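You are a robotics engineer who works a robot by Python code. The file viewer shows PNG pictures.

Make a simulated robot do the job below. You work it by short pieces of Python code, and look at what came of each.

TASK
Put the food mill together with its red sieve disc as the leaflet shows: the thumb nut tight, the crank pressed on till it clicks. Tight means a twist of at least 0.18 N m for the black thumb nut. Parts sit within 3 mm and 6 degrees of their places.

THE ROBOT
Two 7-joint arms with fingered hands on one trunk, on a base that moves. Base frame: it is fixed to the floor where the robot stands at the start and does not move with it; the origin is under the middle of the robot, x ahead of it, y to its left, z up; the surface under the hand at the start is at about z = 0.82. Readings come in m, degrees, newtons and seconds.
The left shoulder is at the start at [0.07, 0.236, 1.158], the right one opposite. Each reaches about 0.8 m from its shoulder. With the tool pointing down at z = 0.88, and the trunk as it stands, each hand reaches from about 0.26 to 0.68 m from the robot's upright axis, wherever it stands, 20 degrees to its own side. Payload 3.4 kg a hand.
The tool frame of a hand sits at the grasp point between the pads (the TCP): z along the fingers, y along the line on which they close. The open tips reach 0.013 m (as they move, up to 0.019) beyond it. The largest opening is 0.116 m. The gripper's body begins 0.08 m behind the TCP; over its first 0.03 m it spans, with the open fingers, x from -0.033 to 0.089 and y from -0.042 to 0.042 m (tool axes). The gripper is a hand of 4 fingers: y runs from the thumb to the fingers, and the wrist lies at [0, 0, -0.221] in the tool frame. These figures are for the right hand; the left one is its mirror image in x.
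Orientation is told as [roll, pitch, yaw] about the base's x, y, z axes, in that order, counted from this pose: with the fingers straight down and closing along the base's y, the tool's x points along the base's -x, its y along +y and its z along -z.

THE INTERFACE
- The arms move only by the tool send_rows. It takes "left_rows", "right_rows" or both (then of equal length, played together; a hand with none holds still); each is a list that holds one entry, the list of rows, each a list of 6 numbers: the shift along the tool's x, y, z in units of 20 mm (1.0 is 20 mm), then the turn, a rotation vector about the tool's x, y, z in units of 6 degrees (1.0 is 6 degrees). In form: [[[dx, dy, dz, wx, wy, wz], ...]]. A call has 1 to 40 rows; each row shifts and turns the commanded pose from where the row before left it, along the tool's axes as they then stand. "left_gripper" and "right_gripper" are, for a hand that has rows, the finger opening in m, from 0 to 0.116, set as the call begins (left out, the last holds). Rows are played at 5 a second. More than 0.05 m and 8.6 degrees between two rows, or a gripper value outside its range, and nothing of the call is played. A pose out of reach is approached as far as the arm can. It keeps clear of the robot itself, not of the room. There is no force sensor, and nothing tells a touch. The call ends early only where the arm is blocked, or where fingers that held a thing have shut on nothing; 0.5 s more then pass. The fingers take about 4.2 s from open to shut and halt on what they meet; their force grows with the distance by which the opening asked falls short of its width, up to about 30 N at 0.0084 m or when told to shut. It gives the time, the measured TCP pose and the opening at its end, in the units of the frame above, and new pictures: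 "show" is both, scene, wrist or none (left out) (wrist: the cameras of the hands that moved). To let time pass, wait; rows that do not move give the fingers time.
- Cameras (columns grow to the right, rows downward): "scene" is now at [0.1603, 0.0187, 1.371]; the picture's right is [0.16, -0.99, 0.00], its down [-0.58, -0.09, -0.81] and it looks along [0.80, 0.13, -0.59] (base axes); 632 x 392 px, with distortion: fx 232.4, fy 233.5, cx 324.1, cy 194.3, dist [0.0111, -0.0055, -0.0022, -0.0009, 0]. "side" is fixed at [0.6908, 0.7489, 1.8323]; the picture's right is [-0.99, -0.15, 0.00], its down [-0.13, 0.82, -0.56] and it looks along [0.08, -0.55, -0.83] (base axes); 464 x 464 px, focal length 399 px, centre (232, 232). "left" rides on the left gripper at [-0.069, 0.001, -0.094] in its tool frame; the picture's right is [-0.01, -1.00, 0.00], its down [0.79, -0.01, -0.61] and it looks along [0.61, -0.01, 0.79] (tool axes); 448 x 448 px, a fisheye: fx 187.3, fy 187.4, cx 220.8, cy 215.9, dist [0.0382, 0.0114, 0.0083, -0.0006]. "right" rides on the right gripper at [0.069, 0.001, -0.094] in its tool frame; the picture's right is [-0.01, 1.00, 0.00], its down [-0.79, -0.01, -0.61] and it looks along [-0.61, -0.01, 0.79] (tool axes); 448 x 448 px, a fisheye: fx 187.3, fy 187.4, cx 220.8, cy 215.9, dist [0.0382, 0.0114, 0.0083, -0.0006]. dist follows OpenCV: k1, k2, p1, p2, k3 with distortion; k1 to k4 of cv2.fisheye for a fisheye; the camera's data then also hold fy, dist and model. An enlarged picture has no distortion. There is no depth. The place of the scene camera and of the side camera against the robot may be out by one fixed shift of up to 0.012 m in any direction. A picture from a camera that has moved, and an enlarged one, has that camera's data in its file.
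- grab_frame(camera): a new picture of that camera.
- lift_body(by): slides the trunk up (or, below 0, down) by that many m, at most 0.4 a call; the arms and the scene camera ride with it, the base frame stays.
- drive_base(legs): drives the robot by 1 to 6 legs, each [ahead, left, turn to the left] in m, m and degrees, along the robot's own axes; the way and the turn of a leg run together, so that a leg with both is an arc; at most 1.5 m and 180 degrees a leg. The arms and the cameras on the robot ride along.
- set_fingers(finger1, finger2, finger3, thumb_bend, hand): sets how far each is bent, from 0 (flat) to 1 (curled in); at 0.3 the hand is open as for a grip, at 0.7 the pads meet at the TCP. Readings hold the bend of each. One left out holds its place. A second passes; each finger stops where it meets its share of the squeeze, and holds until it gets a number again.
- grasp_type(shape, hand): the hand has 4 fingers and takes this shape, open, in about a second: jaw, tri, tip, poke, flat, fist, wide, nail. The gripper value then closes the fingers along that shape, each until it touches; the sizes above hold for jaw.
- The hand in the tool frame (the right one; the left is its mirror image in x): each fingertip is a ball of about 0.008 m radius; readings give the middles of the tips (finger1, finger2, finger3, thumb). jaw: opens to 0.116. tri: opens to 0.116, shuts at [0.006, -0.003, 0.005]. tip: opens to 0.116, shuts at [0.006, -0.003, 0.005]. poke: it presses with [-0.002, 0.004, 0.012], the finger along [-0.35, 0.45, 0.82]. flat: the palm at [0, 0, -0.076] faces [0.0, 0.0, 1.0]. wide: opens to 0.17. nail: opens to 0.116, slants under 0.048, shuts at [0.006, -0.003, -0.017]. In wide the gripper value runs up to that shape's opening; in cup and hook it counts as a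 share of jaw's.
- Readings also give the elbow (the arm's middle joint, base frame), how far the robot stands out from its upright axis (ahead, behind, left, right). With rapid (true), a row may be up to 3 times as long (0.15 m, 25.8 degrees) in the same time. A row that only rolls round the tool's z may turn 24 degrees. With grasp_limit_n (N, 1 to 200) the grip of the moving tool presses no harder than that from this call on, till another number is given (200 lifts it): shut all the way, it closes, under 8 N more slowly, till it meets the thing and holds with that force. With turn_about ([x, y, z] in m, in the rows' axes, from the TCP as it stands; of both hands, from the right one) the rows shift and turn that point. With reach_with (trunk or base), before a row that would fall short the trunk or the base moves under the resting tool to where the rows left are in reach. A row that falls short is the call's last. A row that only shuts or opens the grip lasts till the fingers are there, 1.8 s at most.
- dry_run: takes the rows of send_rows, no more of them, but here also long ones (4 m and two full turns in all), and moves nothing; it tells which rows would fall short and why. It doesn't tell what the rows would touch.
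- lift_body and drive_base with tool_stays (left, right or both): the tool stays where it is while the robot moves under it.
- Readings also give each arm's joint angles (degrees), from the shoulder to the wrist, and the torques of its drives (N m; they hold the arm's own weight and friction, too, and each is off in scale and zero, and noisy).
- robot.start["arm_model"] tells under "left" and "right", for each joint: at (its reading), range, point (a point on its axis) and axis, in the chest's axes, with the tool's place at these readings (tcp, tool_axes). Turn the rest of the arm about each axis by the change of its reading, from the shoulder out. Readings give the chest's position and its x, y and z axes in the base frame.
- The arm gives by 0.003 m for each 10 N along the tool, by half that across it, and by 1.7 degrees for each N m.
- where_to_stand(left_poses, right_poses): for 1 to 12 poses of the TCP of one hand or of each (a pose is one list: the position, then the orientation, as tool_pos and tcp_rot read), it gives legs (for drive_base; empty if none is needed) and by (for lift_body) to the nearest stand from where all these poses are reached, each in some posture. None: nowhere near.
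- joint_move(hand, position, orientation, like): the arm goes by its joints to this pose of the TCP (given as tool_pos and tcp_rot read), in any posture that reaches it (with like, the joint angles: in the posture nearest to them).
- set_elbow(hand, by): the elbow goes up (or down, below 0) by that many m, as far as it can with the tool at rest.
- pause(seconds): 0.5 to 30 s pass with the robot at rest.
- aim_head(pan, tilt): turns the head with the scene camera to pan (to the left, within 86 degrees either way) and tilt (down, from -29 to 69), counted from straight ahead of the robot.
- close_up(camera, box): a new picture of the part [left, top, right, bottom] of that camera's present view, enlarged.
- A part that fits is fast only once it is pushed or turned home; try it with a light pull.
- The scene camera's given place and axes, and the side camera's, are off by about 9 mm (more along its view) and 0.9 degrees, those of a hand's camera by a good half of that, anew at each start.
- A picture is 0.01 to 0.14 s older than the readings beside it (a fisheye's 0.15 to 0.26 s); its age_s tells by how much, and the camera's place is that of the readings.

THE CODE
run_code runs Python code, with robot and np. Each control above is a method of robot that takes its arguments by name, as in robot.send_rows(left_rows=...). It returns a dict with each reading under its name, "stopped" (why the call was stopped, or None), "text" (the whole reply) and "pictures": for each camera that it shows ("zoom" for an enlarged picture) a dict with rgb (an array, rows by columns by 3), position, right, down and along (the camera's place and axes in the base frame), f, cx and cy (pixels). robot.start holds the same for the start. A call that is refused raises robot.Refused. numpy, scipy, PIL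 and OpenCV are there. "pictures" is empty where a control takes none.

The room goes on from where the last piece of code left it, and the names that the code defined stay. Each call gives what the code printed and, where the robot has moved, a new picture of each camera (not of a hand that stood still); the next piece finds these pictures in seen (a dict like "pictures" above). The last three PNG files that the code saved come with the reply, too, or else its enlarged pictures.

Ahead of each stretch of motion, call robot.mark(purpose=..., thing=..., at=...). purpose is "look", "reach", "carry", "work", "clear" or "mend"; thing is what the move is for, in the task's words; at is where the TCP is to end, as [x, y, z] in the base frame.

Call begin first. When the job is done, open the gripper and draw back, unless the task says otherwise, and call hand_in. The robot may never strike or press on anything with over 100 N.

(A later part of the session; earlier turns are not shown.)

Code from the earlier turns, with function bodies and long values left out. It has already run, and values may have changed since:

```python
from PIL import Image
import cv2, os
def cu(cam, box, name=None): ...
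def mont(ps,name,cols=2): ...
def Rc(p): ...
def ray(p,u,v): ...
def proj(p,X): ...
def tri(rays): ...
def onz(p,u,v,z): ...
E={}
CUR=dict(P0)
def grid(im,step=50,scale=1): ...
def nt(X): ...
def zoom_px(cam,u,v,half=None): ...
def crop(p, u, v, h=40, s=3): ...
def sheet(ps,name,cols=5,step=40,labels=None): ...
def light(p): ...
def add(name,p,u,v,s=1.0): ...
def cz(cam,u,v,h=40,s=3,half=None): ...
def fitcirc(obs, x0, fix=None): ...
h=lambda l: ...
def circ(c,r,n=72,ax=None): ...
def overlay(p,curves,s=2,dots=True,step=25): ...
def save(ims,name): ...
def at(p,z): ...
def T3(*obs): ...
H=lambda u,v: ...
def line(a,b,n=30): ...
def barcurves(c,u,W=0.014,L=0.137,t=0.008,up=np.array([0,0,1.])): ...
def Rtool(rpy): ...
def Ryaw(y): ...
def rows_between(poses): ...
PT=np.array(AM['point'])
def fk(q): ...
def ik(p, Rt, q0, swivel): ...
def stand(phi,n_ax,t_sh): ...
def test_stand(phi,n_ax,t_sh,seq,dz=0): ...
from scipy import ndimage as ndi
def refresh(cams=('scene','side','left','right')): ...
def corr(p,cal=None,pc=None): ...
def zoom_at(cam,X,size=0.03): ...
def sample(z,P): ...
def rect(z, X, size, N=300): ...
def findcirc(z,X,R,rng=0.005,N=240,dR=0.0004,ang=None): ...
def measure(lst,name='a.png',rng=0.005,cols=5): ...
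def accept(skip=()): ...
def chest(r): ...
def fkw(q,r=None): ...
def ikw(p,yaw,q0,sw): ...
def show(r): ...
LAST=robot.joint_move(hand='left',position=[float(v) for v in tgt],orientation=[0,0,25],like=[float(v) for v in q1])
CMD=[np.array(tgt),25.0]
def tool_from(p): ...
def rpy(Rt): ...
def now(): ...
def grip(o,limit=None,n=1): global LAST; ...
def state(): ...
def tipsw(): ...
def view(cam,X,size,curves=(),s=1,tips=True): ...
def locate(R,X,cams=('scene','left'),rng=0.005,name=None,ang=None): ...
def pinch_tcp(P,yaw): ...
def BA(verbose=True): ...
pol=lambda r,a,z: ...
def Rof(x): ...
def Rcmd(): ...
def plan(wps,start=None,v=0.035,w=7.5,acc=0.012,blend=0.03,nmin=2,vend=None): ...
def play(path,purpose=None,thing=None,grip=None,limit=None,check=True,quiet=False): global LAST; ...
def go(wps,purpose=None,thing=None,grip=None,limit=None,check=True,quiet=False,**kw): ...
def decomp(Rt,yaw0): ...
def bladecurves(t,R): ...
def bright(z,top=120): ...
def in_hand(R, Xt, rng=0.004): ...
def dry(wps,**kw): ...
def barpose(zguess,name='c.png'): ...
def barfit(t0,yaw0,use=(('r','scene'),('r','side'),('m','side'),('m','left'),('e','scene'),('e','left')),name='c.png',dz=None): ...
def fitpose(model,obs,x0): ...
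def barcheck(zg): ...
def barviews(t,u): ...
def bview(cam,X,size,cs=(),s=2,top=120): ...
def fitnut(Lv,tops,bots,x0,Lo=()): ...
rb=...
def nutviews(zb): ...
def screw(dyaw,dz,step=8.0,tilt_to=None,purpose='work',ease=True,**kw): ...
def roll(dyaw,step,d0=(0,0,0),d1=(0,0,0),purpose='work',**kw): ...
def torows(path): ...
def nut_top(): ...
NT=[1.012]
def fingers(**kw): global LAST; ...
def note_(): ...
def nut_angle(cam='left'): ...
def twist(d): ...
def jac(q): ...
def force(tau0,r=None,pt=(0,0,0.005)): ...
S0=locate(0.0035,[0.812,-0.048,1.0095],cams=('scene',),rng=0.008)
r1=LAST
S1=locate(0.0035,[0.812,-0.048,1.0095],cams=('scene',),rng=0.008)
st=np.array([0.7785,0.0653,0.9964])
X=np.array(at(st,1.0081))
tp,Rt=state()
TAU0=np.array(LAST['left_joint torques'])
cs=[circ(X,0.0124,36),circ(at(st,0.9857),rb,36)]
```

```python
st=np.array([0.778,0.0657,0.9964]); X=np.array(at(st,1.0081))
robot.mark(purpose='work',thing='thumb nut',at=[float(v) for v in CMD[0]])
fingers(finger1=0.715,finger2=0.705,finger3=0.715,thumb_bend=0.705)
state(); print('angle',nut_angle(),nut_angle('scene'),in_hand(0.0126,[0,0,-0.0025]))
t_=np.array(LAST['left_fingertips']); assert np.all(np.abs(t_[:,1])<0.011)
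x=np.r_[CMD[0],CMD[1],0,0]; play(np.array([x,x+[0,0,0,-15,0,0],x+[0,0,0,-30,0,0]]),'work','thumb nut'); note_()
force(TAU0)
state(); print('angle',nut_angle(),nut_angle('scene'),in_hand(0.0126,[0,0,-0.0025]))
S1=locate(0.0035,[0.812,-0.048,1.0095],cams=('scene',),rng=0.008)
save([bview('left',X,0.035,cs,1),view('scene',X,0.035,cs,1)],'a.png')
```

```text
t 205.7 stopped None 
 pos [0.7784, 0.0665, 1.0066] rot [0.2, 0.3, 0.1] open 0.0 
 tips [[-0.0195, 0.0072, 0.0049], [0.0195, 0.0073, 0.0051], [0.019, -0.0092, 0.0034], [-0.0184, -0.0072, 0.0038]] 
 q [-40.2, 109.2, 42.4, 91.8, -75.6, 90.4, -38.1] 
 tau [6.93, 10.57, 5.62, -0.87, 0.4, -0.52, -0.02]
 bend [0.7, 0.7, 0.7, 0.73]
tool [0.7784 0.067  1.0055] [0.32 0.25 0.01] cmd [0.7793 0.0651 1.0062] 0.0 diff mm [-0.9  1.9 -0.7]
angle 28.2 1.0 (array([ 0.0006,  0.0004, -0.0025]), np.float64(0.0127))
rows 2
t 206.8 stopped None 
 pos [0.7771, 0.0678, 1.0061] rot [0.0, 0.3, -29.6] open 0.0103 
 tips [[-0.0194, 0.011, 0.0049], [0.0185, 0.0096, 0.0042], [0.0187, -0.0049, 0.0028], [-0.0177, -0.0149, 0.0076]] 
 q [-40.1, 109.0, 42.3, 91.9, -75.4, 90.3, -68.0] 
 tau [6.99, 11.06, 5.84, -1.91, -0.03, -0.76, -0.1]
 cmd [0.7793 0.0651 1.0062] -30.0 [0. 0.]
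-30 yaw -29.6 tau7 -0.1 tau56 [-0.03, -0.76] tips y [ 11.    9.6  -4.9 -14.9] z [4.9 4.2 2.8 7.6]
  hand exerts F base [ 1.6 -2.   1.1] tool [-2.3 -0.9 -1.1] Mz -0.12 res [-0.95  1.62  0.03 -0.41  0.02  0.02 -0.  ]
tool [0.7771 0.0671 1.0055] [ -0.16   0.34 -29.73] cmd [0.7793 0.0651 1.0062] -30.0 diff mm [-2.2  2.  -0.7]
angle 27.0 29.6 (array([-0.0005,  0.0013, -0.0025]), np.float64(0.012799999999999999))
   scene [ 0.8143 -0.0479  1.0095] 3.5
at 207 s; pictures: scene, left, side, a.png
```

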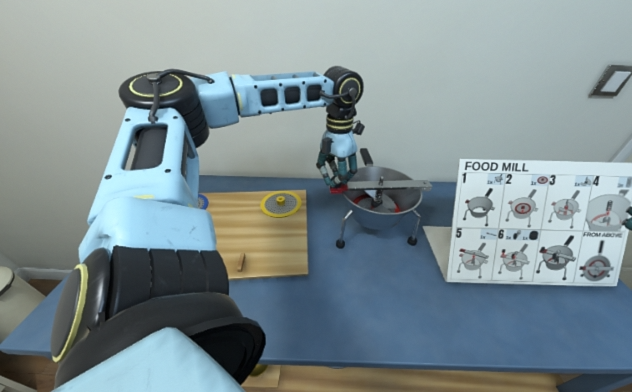

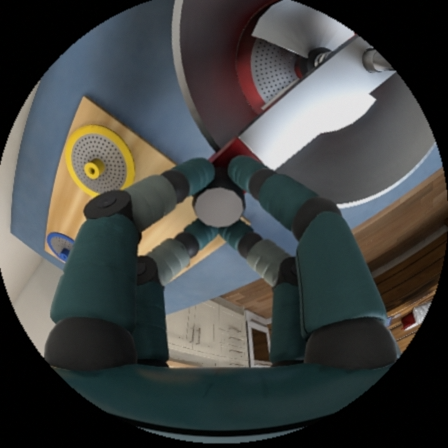

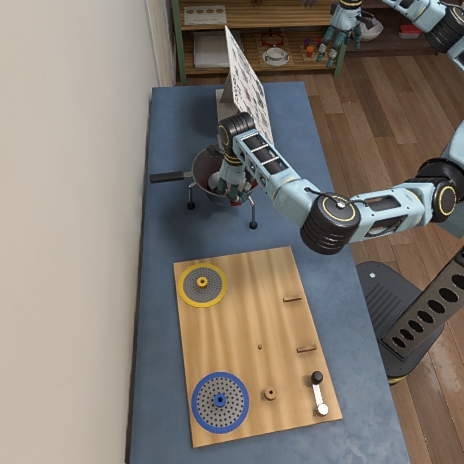

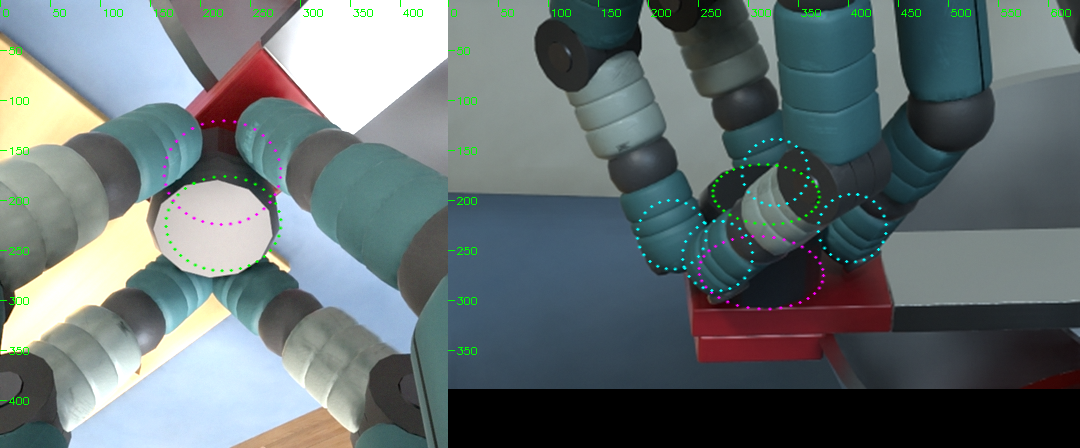

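```python
tw=tipsw(); print(tw, LAST['left_bend'])
save([bview('scene',tw[3]-[0,0,0.005],0.02,(),2,top=170)],'a.png')
save([bview('left',X,0.025,(),2,top=150),bview('side',at(st,0.998),0.03,(),2,top=200)],'b.png')
```

```text
[[0.7993 0.067  1.0005]
 [0.7657 0.0846 1.0014]
 [0.7584 0.0721 1.0028]
 [0.785  0.0454 0.9979]] [0.68, 0.69, 0.72, 0.68]
at 207 s; pictures: a.png, b.png
```

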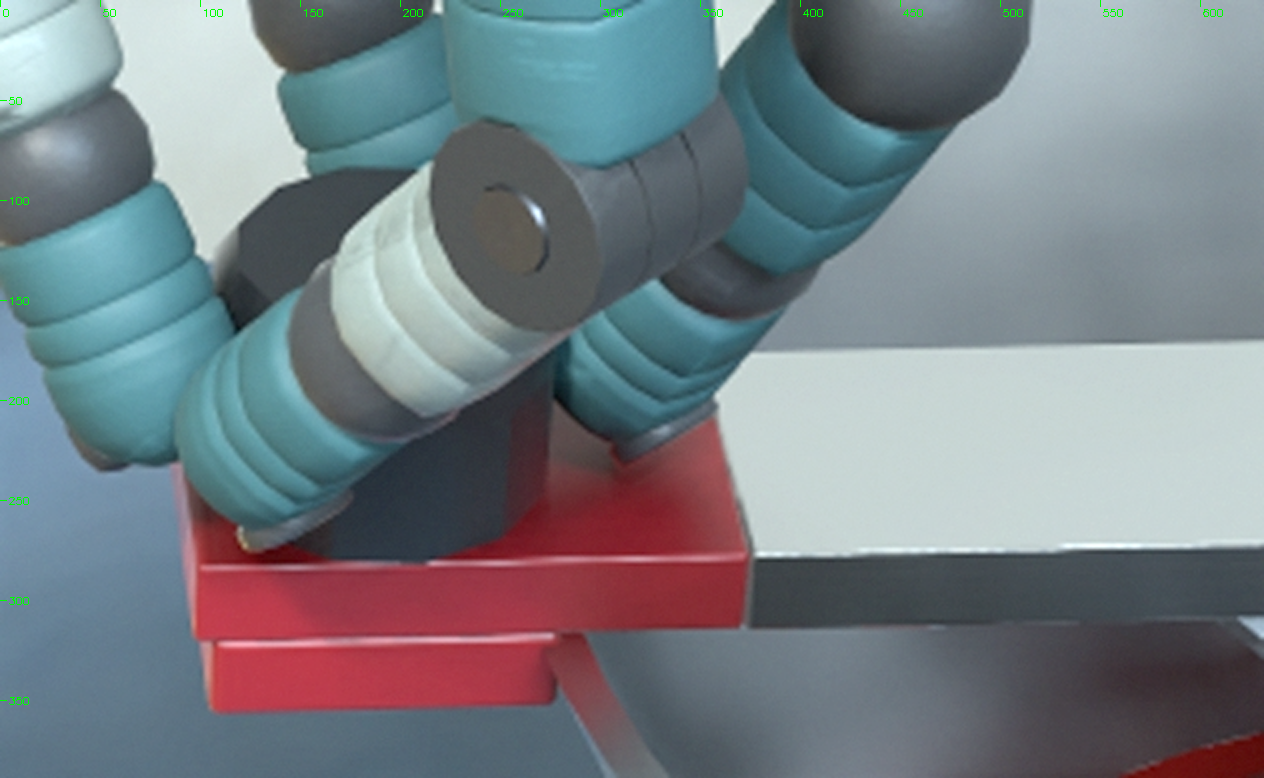

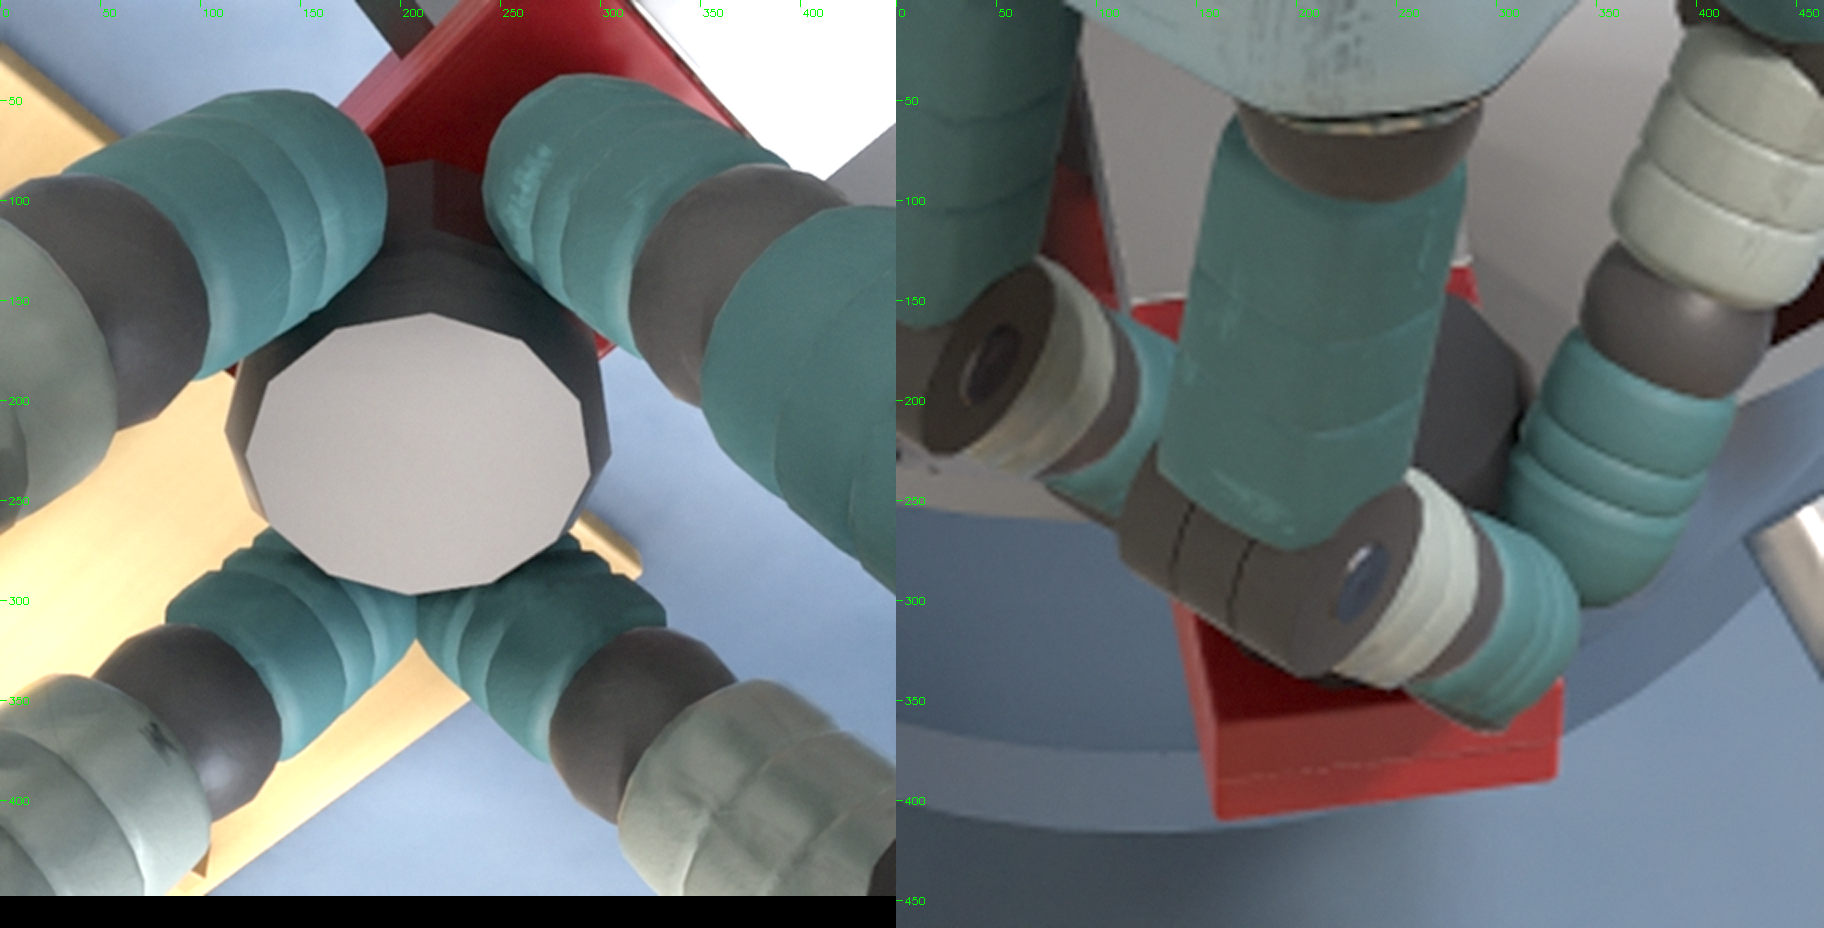

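```python
tp,Rt=tool_from(CUR['left']); Y=tp+Rt@in_hand(0.0126,[0,0,-0.0025])[0]
zs=[zoom_at('left',Y,0.014) for i in range(6)]
ims=[rect(z,Y,0.014,400)[0].astype(float).mean(2) for z in zs]
hp=lambda a,s=8: ndi.gaussian_filter(a,1.2)-ndi.gaussian_filter(a,s)
yy,xx=np.mgrid[:400,:400]; m=np.hypot(xx-199.5,yy-199.5)<140
print(np.corrcoef(hp(ims[0])[m],hp(ims[1])[m])[0,1], hp(ims[0])[m].std())
NOW=np.mean(ims,0)
old=np.array(Image.open('n2.png'))[:896,:896].astype(float).mean(2)
o=hp(old)[350:620,320:610]
g=lambda a,k: np.repeat(np.clip(128+k*a,0,255).astype(np.uint8)[...,None],3,2)
save([cv2.resize(g(hp(NOW),60),None,fx=2,fy=2),cv2.resize(g(o,60),None,fx=3,fy=3)],'a.png')
```

```text
0.2784833324685163 0.28283312590277987
at 207 s; pictures: a.png
```

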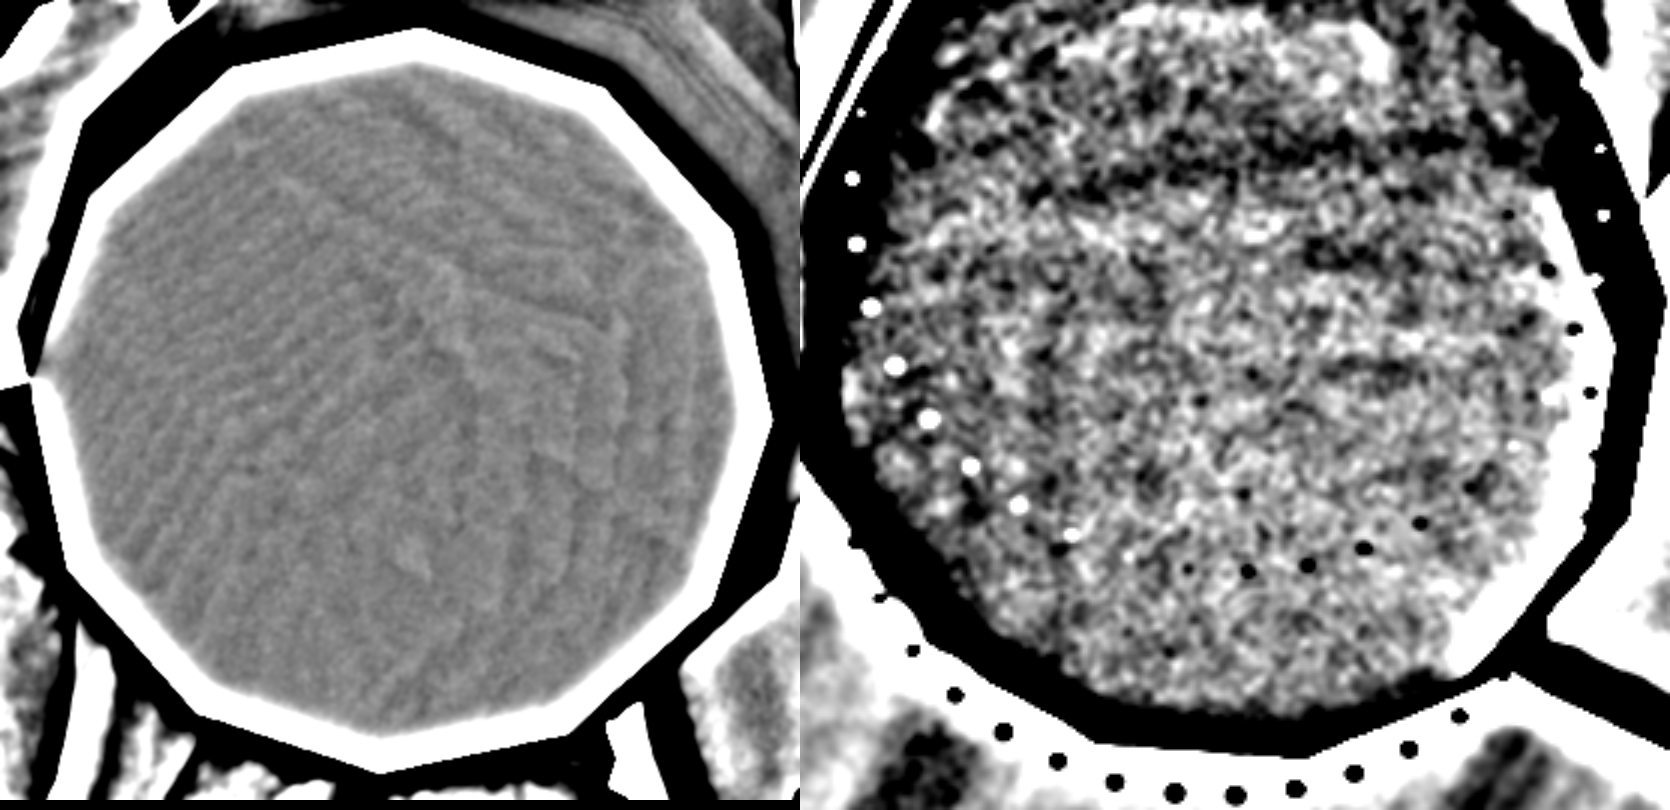

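```python
z1=cu('scene',[492,225,625,290]); z2=cu('scene',[570,228,625,288])
save([cv2.resize(z1['rgb'],None,fx=2,fy=2),cv2.resize(z2['rgb'],None,fx=2,fy=2)],'a.png')
hub=E['hub']; 
save([view('scene',[0.8143,-0.0479,0.998],0.015,(),2,tips=False),view('side',hub+[0.009,-0.033,0],0.05,[circ(hub,0.0112,24)],2,tips=False)],'b.png')
save([view('left',[0.8143,-0.0479,0.998],0.02,(),2,tips=False),view('left',[0.8143,-0.0479,0.92],0.09,(),2,tips=False)],'c.png')
print({k:v for k,v in E.items()})
```

```text
{'c_nl': array([0.4509, 0.5471, 0.827 ]), 'c_nr': array([0.6055, 0.0929, 0.827 ]), 'c_fr': array([0.9366, 0.2058, 0.827 ]), 'c_fl': array([0.7815, 0.6608, 0.827 ]), 'red': array([0.6711, 0.206 , 0.8499]), 'yel': array([0.8385, 0.2621, 0.8498]), 'blue': array([0.7381, 0.5559, 0.8498]), 'h_red': array([0.831 , 0.3986, 0.8356]), 'h_mid': array([0.7152, 0.367 , 0.8356]), 'h_end': array([0.5992, 0.3353, 0.8357]), 'nut': array([0.7813, 0.4493, 0.8488]), 'shaft': array([0.6228, 0.5219, 0.946 ]), 'knob': array([0.5283, 0.4935, 0.8998]), 'hub': array([0.5012, 0.5401, 0.8534]), 'spr': array([0.6601, 0.4128, 0.8736]), 'stud': array([0.7951, 0.0572, 0.9964]), 'pin': array([ 0.8498, -0.1774,  0.9907]), 'tip0': array([0.7792, 0.0934, 1.2495]), 'tip1': array([0.7492, 0.1158, 1.2496]), 'tip2': array([0.6694, 0.0105, 1.25  ]), 'tip3': array([ 0.6993, -0.0124,  1.2499]), 'dh': array([ 0.8228, -0.061 ,  0.9153]), 'top': array([ 0.8229, -0.0614,  1.0095])}
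at 207 s; pictures: c.png
```

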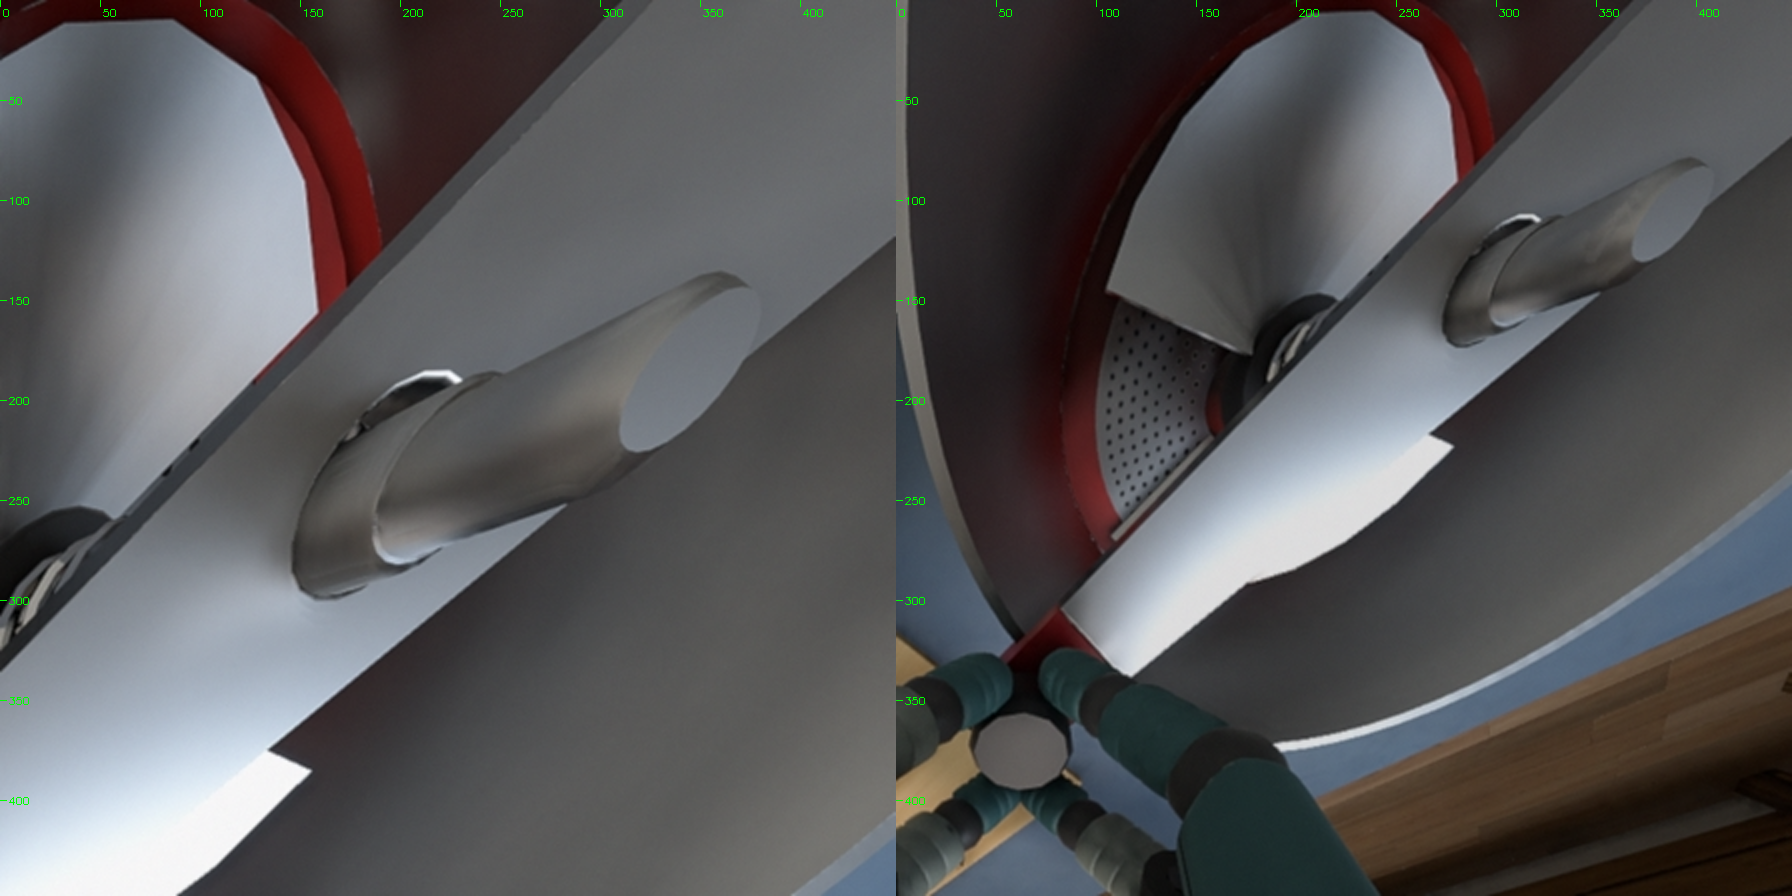

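View /workdir/runs/start0/a.png

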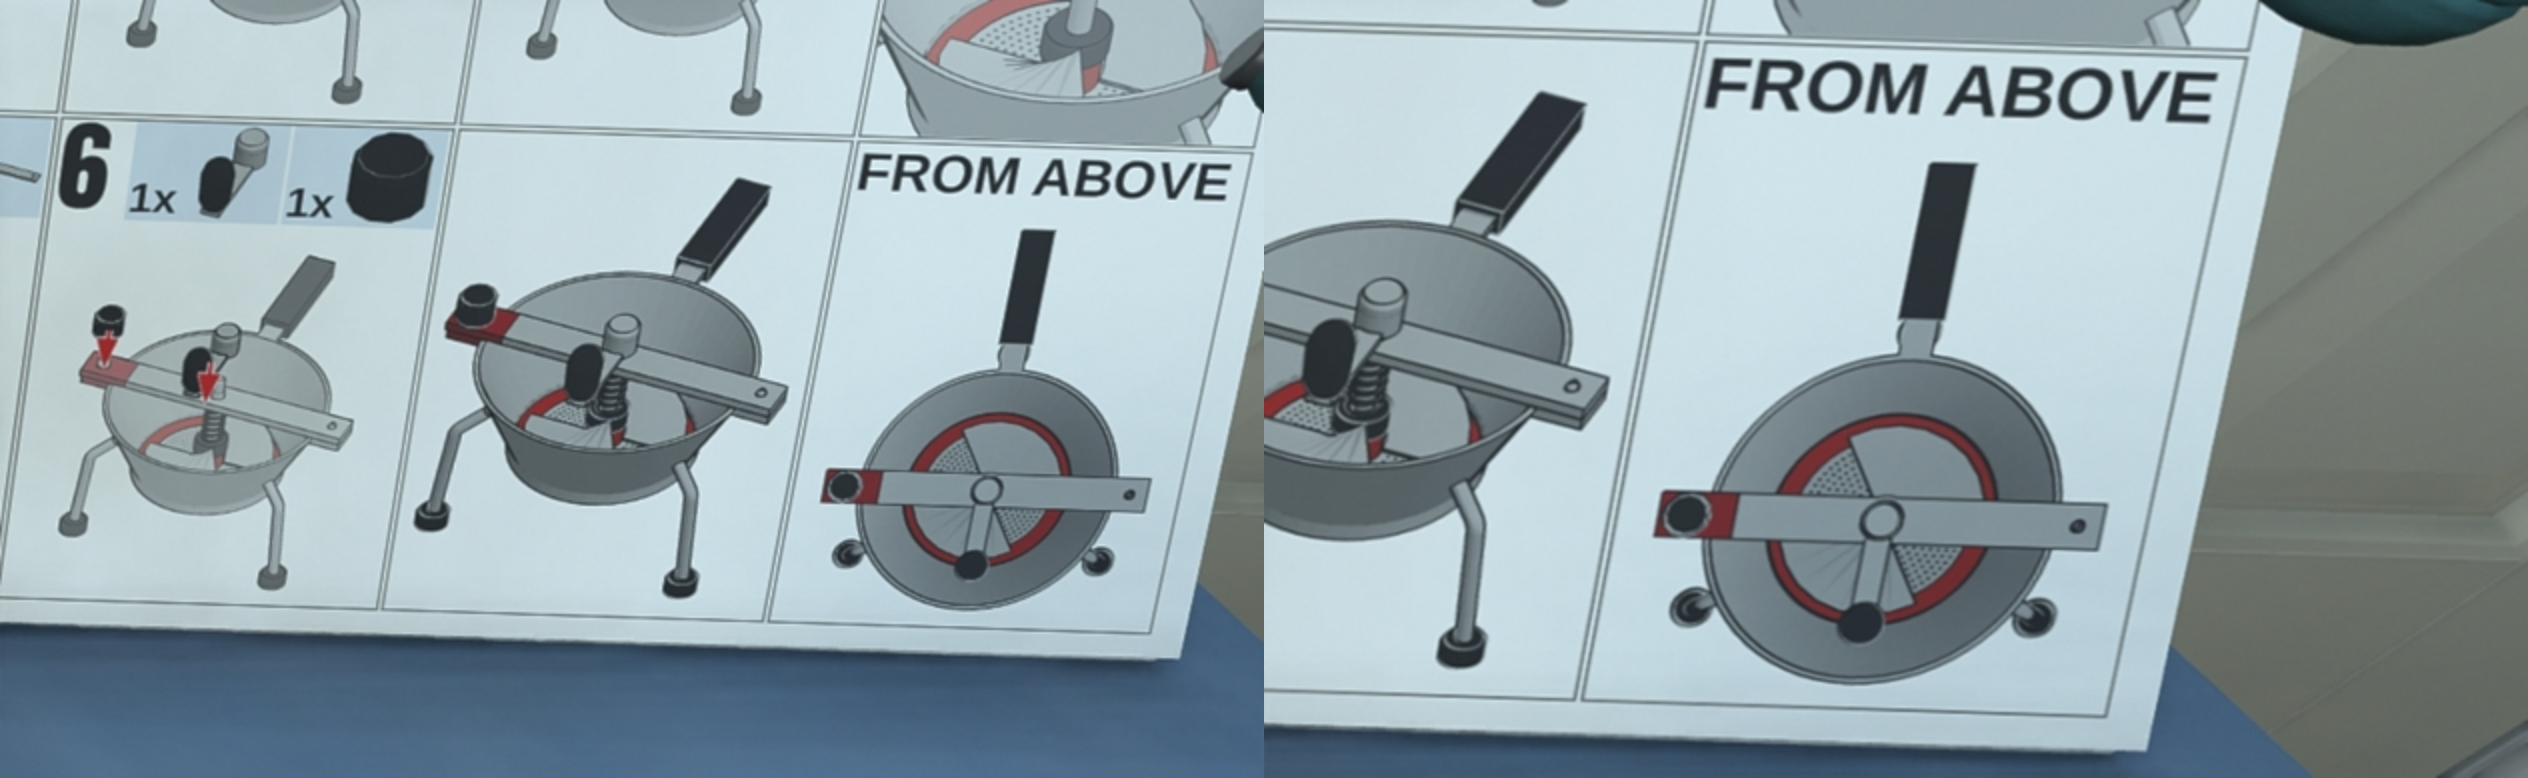

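View /workdir/runs/start0/b.png

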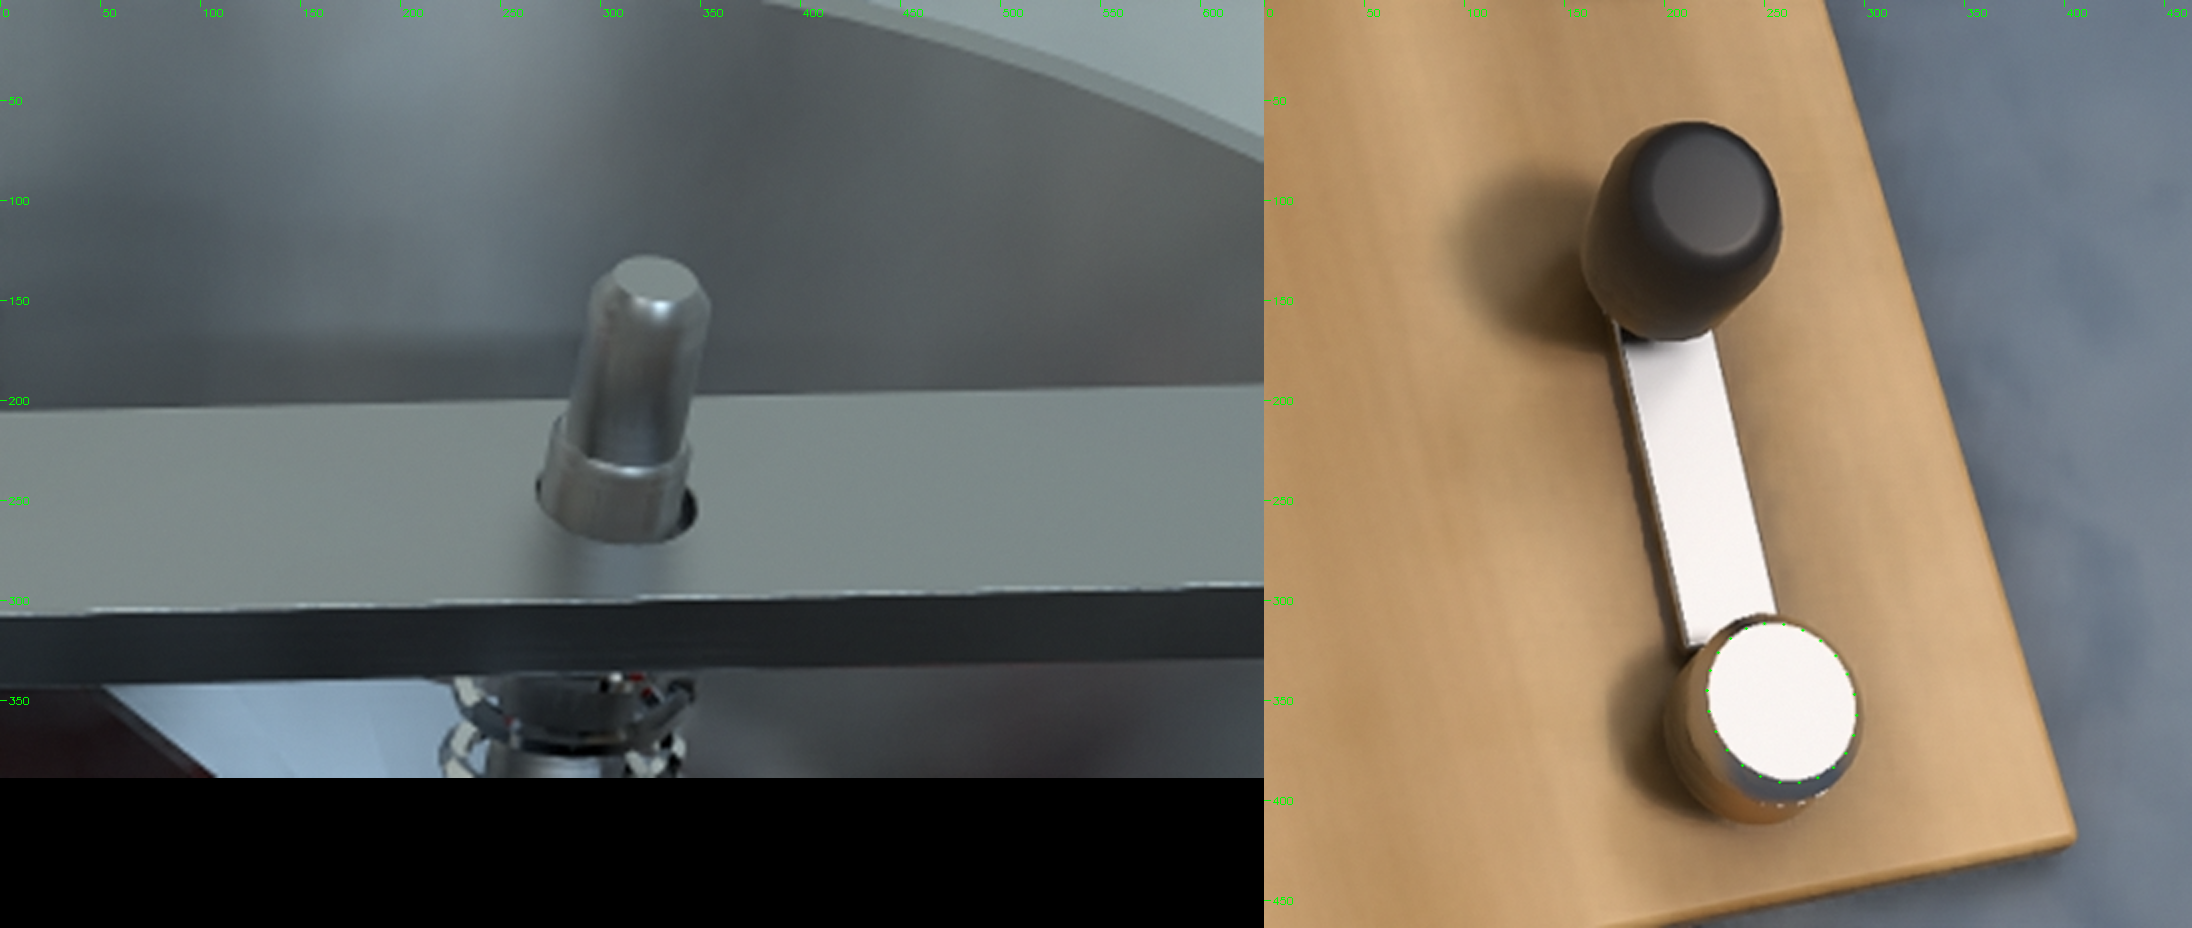

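```python
c=CMD[0]
A=[[c[0],c[1],1.05,-28],[0.70,0.30,1.06,35],[0.54,0.51,0.97,95],[hub[0],hub[1],0.90,105]]
B=[[hub[0],hub[1],0.851,105]]
C=[[hub[0],hub[1],0.90,105],[0.58,0.47,0.98,90],[0.72,0.25,1.07,50],[0.8143,-0.0479,1.07,18],[0.8143,-0.0479,1.01,18]]
print(dry(A)); print(dry(A+B,v=0.05,w=8.5,acc=0.05))
print(dry(A+B+C,v=0.06,w=14,acc=0.1,blend=0.005))
print(robot.dry_run(left_rows=[torows(plan(A+B,v=0.05,w=8.5,acc=0.05))])['text'])
```

```text
(23, 'left hand would fall short: row 19, 20, 21, 22 (row 19: joint 2, 6 at its end (1 is at the shoulder); short by 0.021 m and 4.0 degrees; another posture of the arm reaches the last pose; with reach_wit')
(19, 'left hand would fall short: row 16, 17, 18, 19 (row 16: joint 2, 6 at its end (1 is at the shoulder); short by 0.031 m and 6.0 degrees; another posture of the arm reaches the last pose; with reach_wit')
(27, 'left hand would fall short: row 10, 11, 12, 13, 14, 15 (row 10: joint 2, 6 at its end (1 is at the shoulder); short by 0.005 m and 1.0 degrees; another posture of the arm reaches the last pose; with r')
left hand would fall short: row 16, 17, 18, 19 (row 16: joint 2, 6 at its end (1 is at the shoulder); short by 0.031 m and 6.0 degrees; another posture of the arm reaches the last pose; with reach_with the robot looks for a place from which the rows are in reach)
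left fingertips at the last pose, as now bent (base frame): [[0.484, 0.556, 0.848], [0.495, 0.519, 0.849], [0.509, 0.523, 0.85], [0.509, 0.56, 0.846]]
at 207 s; pictures: scene, side
```

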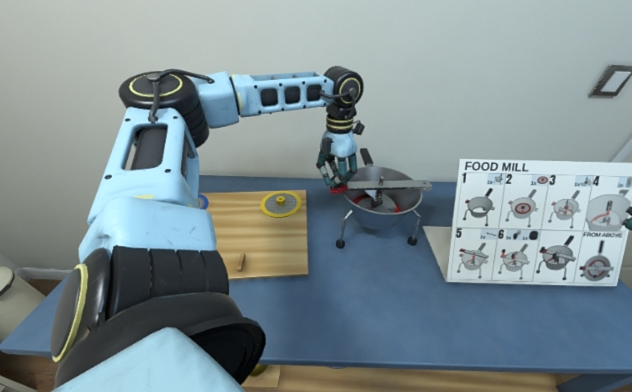

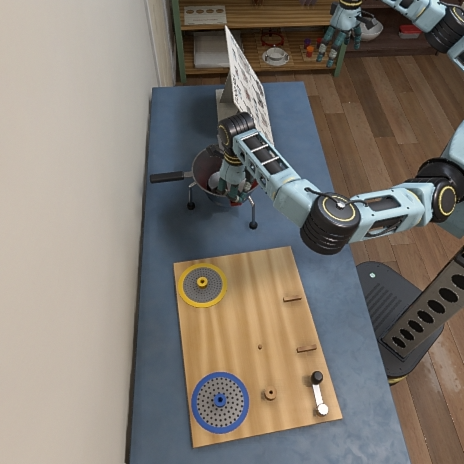

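```python
q0=LAST['left_joint angles']
for z in (0.851,0.90):
    print('z',z)
    for sw in range(-180,181,20):
        r=ikw([hub[0],hub[1],z],105,[20,140,-30,90,-60,100,30],sw); print(sw,np.round(r[0]),r[1:])
```

```text
z 0.851
-180 [ 257.  125.  -72.   93. -262.   82.  -98.] (np.float64(0.0),)
-160 [ 234.  130.  -66.   93. -248.   96.  -94.] (np.float64(0.0),)
-140 [ 214.  137.  -65.   93. -232.  108.  -87.] (np.float64(0.0),)
-120 [ 196.  143.  -66.   93. -213.  117.  -76.] (np.float64(0.0),)
-100 [ 179.  149.  -70.   93. -191.  122.  -62.] (np.float64(0.0),)
-80 [ 163.  154.  -75.   93. -168.  122.  -45.] (np.float64(0.0),)
-60 [ 146.  157.  -81.   93. -146.  117.  -31.] (np.float64(0.0),)
-40 [ 130.  158.  -88.   93. -128.  107.  -20.] (np.float64(0.0),)
-20 [ 114.  158.  -95.   93. -112.   96.  -13.] (np.float64(0.0),)
0 [  98.  156. -101.   93.  -97.   82.   -9.] (np.float64(0.0),)
20 [  81.  152. -107.   93.  -83.   68.   -9.] (np.float64(0.0),)
40 [  65.  147. -112.   93.  -66.   55.  -14.] (np.float64(0.0),)
60 [  47.  141. -115.   93.  -45.   44.  -24.] (np.float64(0.0),)
80 [  29.  134. -115.   93.  -16.   37.  -42.] (np.float64(0.0),)
100 [   8.  128. -112.   93.   17.   37.  -65.] (np.float64(0.0),)
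120 [ -17.  123. -105.   93.   46.   44.  -84.] (np.float64(0.0),)
140 [-46. 121. -94.  93.  67.  55. -94.] (np.float64(0.0),)
160 [-75. 121. -82.  93.  83.  69. -98.] (np.float64(0.0),)
180 [-103.  125.  -72.   93.   98.   82.  -98.] (np.float64(0.0),)
z 0.9
-180 [ 265.  125.  -83.   95. -267.   87.  -98.] (np.float64(0.0),)
-160 [ 239.  128.  -75.   95. -252.  101.  -96.] (np.float64(0.0),)
-140 [ 217.  133.  -70.   95. -236.  113.  -89.] (np.float64(0.0),)
-120 [ 196.  138.  -69.   95. -217.  124.  -78.] (np.float64(0.0),)
-100 [ 178.  144.  -70.   95. -193.  129.  -63.] (np.float64(0.0),)
-80 [ 160.  149.  -73.   95. -167.  129.  -44.] (np.float64(0.0),)
-60 [ 143.  153.  -77.   95. -143.  123.  -29.] (np.float64(0.0),)
-40 [ 126.  155.  -83.   95. -124.  113.  -18.] (np.float64(0.0),)
-20 [ 110.  157.  -88.   95. -108.  101.  -11.] (np.float64(0.0),)
0 [ 93. 156. -95.  95. -93.  87.  -9.] (np.float64(0.0),)
20 [  76.  154. -100.   95.  -79.   73.  -10.] (np.float64(0.0),)
40 [  59.  151. -105.   95.  -62.   60.  -15.] (np.float64(0.0),)
60 [  42.  146. -109.   95.  -41.   49.  -26.] (np.float64(0.0),)
80 [  24.  141. -111.   95.  -15.   42.  -43.] (np.float64(0.0),)
100 [   5.  135. -111.   95.   15.   42.  -64.] (np.float64(0.0),)
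120 [ -17.  130. -108.   95.   42.   49.  -82.] (np.float64(0.0),)
140 [ -41.  126. -102.   95.   62.   60.  -92.] (np.float64(0.0),)
160 [-68. 124. -92.  95.  79.  73. -97.] (np.float64(0.0),)
180 [-95. 125. -83.  95.  93.  87. -98.] (np.float64(0.0),)
at 207 s; pictures: none, as the robot has not moved
```

```python
def swivel(q):
    P,R,pts,_=fk(np.array(q,float)); S=PT[1]; W=P-R[:,2]*0.221; a=(W-S)/np.linalg.norm(W-S); l=np.cross([0,0,1],a); l/=np.linalg.norm(l); up=np.cross(a,l); e=pts[3]-S
    return np.degrees(np.arctan2(e@up,e@l))
s0=swivel(q0); print('swivel now',s0)
qa=ikw([0.775,0.075,1.05],-25,q0,s0)[0]
qb=ikw([hub[0],hub[1],0.92],105,[42,146,-109,95,-41,49,-26],72)[0]; print(qa,qb)
for f in np.linspace(0,1,11):
    p,R,pts=fkw(qa+(qb-qa)*f); print(round(f,1),np.round(p,3),np.round(rpy(R)),'elbow',np.round(pts[3],2))
print('back')
q=qb
for w in [[hub[0],hub[1],0.851,105],[hub[0],hub[1],0.89,105],[0.58,0.48,0.92,90],[0.66,0.38,0.97,70],[0.72,0.25,1.05,50],[0.78,0.1,1.06,30],[0.8143,-0.0479,1.06,18],[0.8143,-0.0479,1.01,18]]:
    out=[]
    for sw in (40,60,80):
        qq=ikw(w[:3],w[3],q,sw)[0]; out.append(qq.astype(int).tolist())
    q=np.array(out[1]); print(np.round(w,2),out)
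```

```text
swivel now 10.585828018636503
[-33. 111.  39.  89. -72.  94. -65.] [  30.  145. -109.   95.  -25.   46.  -36.]
0.0 [0.776 0.075 1.048] [ -1.  -0. -24.] elbow [0.56 0.29 1.24]
0.1 [0.771 0.091 1.02 ] [  1.   3. -19.] elbow [0.55 0.29 1.25]
0.2 [0.766 0.12  0.997] [  3.   6. -11.] elbow [0.55 0.29 1.27]
0.3 [0.76  0.16  0.979] [ 5.  7. -1.] elbow [0.54 0.29 1.28]
0.4 [0.752 0.21  0.966] [ 6.  7. 11.] elbow [0.52 0.29 1.3 ]
0.5 [0.738 0.267 0.958] [ 7.  6. 24.] elbow [0.5  0.3  1.31]
0.6 [0.716 0.328 0.953] [ 8.  4. 38.] elbow [0.48 0.31 1.32]
0.7 [0.683 0.39  0.949] [ 6.  2. 54.] elbow [0.46 0.32 1.33]
0.8 [0.637 0.449 0.944] [ 4.  1. 70.] elbow [0.43 0.33 1.33]
0.9 [0.578 0.501 0.934] [ 2.  0. 87.] elbow [0.4  0.34 1.33]
1.0 [0.504 0.54  0.917] [ -0.   0. 105.] elbow [0.36 0.35 1.33]
back
[  0.5    0.54   0.85 105.  ] [[65, 147, -112, 93, -66, 55, -14], [47, 141, -115, 93, -45, 44, -24], [29, 134, -115, 93, -16, 37, -42]]
[  0.5    0.54   0.89 105.  ] [[60, 150, -107, 95, -63, 59, -15], [43, 145, -110, 95, -42, 48, -25], [25, 140, -112, 95, -15, 41, -43]]
[ 0.58  0.48  0.92 90.  ] [[52, 144, -94, 100, -61, 61, -16], [32, 143, -94, 100, -41, 49, -27], [12, 142, -94, 100, -15, 42, -45]]
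[ 0.66  0.38  0.97 70.  ] [[39, 139, -71, 104, -57, 65, -18], [19, 144, -70, 104, -38, 54, -30], [0, 150, -71, 104, -13, 47, -47]]
[ 0.72  0.25  1.05 50.  ] [[21, 136, -39, 102, -50, 75, -21], [8, 148, -42, 102, -32, 65, -33], [-5, 159, -48, 102, -11, 60, -48]]
[ 0.78  0.1   1.06 30.  ] [[-14, 131, 1, 88, -49, 79, -24], [-15, 146, -12, 88, -31, 70, -34], [-20, 159, -23, 88, -11, 65, -48]]
[ 0.81 -0.05  1.06 18.  ] [[-47, 143, 33, 63, -48, 84, -28], [-42, 153, 14, 63, -30, 78, -36], [-41, 164, -3, 63, -10, 75, -45]]
[ 0.81 -0.05  1.01 18.  ] [[-51, 141, 33, 68, -51, 78, -26], [-45, 152, 14, 68, -32, 71, -34], [-44, 163, -3, 68, -11, 67, -45]]
at 207 s; pictures: none, as the robot has not moved
```

```python
c=CMD[0].copy()
robot.mark(purpose='clear',thing='thumb nut',at=[float(v) for v in c])
fingers(finger1=0.56,finger3=0.56)
fingers(finger2=0.56,thumb_bend=0.56)
go([[c[0],c[1],1.045,-28],[0.745,0.19,1.045,10]],'clear','thumb nut',blend=0.015)
state(); Xn=nut_top(); st=np.array([Xn[0],Xn[1],0.9964]); print('angle',nut_angle('scene'),nut_angle('side'))
q0=np.array(LAST['left_joint angles'])
for f in np.linspace(0,1,11):
    p,R,pts=fkw(q0+(qb-q0)*f); print(round(f,1),np.round(p,3),np.round(rpy(R)),'elbow',np.round(pts[3],2))
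```

```text
t 208.3 stopped None 
 pos [0.7779, 0.0669, 1.0076] rot [0.0, 0.2, -30.0] open 0.0265 
 tips [[-0.0189, 0.0284, 0.0045], [0.0188, 0.011, 0.0056], [0.019, -0.0268, 0.005], [-0.0228, -0.0146, 0.0038]] 
 q [-40.0, 109.1, 42.3, 91.8, -75.5, 90.4, -68.4] 
 tau [6.22, 10.76, 5.38, -0.75, 1.11, -0.63, 0.04]
 bend [0.57, 0.68, 0.57, 0.66]
t 209.4 stopped None 
 pos [0.777, 0.065, 1.0068] rot [-0.1, 0.4, -29.8] open 0.0408 
 tips [[-0.0189, 0.0284, 0.0045], [0.0188, 0.0281, 0.0049], [0.0198, -0.0272, 0.0049], [-0.018, -0.0279, 0.0054]] 
 q [-40.1, 109.1, 42.3, 91.8, -75.4, 90.2, -68.2] 
 tau [6.6, 9.95, 5.16, -1.82, 0.02, -0.17, 0.0]
 bend [0.57, 0.56, 0.56, 0.56]
rows 9
t 211.7 stopped None 
 pos [0.7438, 0.1899, 1.047] rot [0.1, 0.2, 9.9] open 0.0411 
 tips [[-0.0189, 0.0284, 0.0045], [0.0188, 0.0281, 0.0049], [0.0198, -0.0272, 0.0049], [-0.018, -0.0279, 0.0054]] 
 q [-31.6, 83.1, 56.9, 99.9, -91.7, 115.7, -38.2] 
 tau [3.62, 13.03, 5.11, 0.17, -0.04, -0.11, 0.03]
 cmd [0.745 0.19  1.045] 10.0 [0. 0.]
tool [0.7434 0.1898 1.0449] [-0.    0.37  9.91] cmd [0.745 0.19  1.045] 10.0 diff mm [-1.6 -0.2 -0.1]
nut top [0.7766 0.0638 1.0077] [0.001, 0.001]
angle 0.5 26.4
0.0 [0.741 0.19  1.048] [-0.  0. 10.] elbow [0.52 0.35 1.14]
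0.1 [0.735 0.15  1.017] [1. 5. 5.] elbow [0.53 0.34 1.16]
0.2 [0.724 0.133 0.985] [ 3. 10.  3.] elbow [0.54 0.33 1.18]
0.3 [0.711 0.139 0.956] [ 5. 14.  6.] elbow [0.54 0.33 1.21]
0.4 [0.699 0.164 0.932] [ 8. 17. 13.] elbow [0.53 0.32 1.23]
0.5 [0.689 0.207 0.916] [11. 17. 24.] elbow [0.52 0.32 1.25]
0.6 [0.677 0.262 0.908] [12. 15. 37.] elbow [0.5  0.33 1.28]
0.7 [0.659 0.328 0.907] [12. 12. 52.] elbow [0.48 0.33 1.3 ]
0.8 [0.628 0.401 0.911] [ 9.  7. 68.] elbow [0.44 0.34 1.31]
0.9 [0.579 0.474 0.916] [ 5.  3. 86.] elbow [0.41 0.34 1.33]
1.0 [0.505 0.539 0.918] [ -0.   0. 105.] elbow [0.36 0.35 1.33]
at 212 s; pictures: scene, left, side, c.png
```

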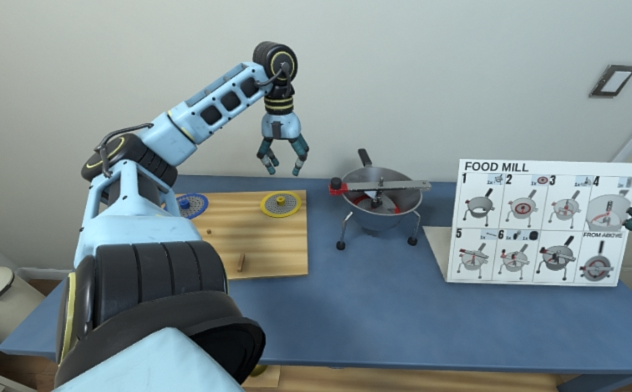

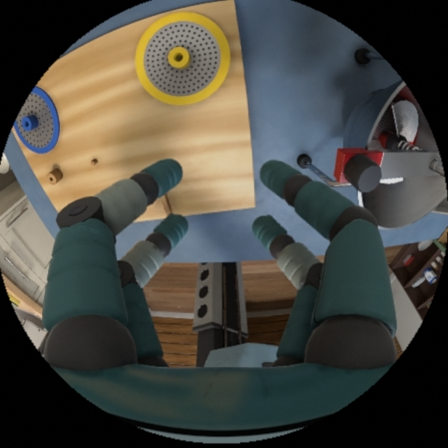

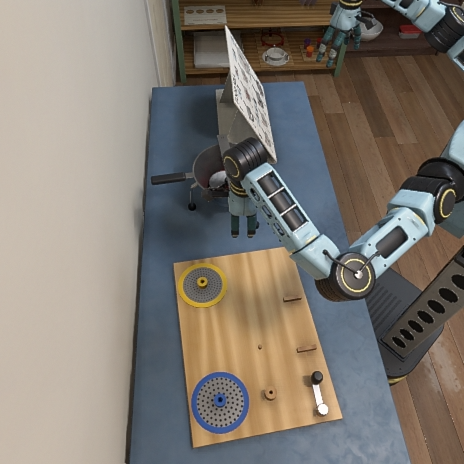

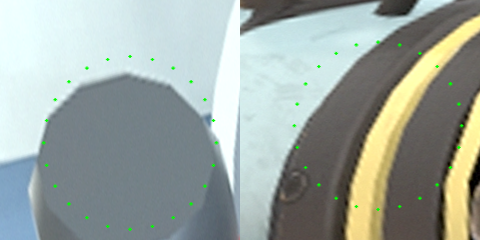

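```python
print(swivel(q0))
for sw in (0,20,40,50,60):
    q=ikw(CMD[0],10,[-10,120,10,100,-60,80,-40],sw)[0]; print(sw,q,np.round(fkw(q)[2][3],3))
    P=np.array([fkw(q+(qb-q)*f)[0] for f in np.linspace(0,1,6)]); print('    ',np.round(P,3).tolist())
A=[[0.66,0.40,1.0,60],[hub[0]+0.01,hub[1]-0.002,0.93,102],[hub[0],hub[1],0.90,105]]
print(robot.dry_run(left_rows=[torows(plan(A+B))])['text'])
print(robot.where_to_stand(left_poses=[[hub[0],hub[1],0.851,0,0,105],[0.8143,-0.0479,1.05,0,0,18]])['text'])
```

```text
-20.441609124376793
0 [ 41. 102. -30.  99. -79. 101. -40.] [0.501 0.359 1.203]
     [[0.744, 0.191, 1.039], [0.716, 0.229, 0.979], [0.68, 0.285, 0.933], [0.637, 0.357, 0.905], [0.582, 0.444, 0.899], [0.505, 0.539, 0.918]]
20 [ 21. 117. -22.  99. -65.  87. -45.] [0.482 0.345 1.271]
     [[0.746, 0.189, 1.048], [0.726, 0.241, 0.998], [0.696, 0.306, 0.96], [0.653, 0.381, 0.934], [0.592, 0.462, 0.92], [0.505, 0.539, 0.918]]
40 [  9. 132. -25.  99. -50.  75. -52.] [0.471 0.307 1.331]
     [[0.744, 0.192, 1.045], [0.73, 0.262, 1.013], [0.702, 0.336, 0.985], [0.656, 0.411, 0.96], [0.591, 0.481, 0.938], [0.505, 0.539, 0.918]]
50 [  5. 139. -28.  99. -41.  69. -58.] [0.466 0.284 1.354]
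     [[0.747, 0.19, 1.048], [0.736, 0.27, 1.024], [0.707, 0.349, 1.0], [0.658, 0.424, 0.974], [0.591, 0.489, 0.946], [0.505, 0.539, 0.918]]
60 [ -0. 146. -31.  99. -32.  65. -64.] [0.464 0.254 1.373]
     [[0.746, 0.192, 1.048], [0.737, 0.279, 1.035], [0.707, 0.362, 1.015], [0.657, 0.437, 0.988], [0.589, 0.497, 0.955], [0.505, 0.539, 0.918]]
every row is in reach
left fingertips at the last pose, as now bent (base frame): [[0.467, 0.551, 0.849], [0.477, 0.514, 0.848], [0.531, 0.529, 0.848], [0.521, 0.564, 0.848]]
legs: [[0.0, 0.0, -15.0]]
by: 0.0
at 212 s; pictures: scene, side
```

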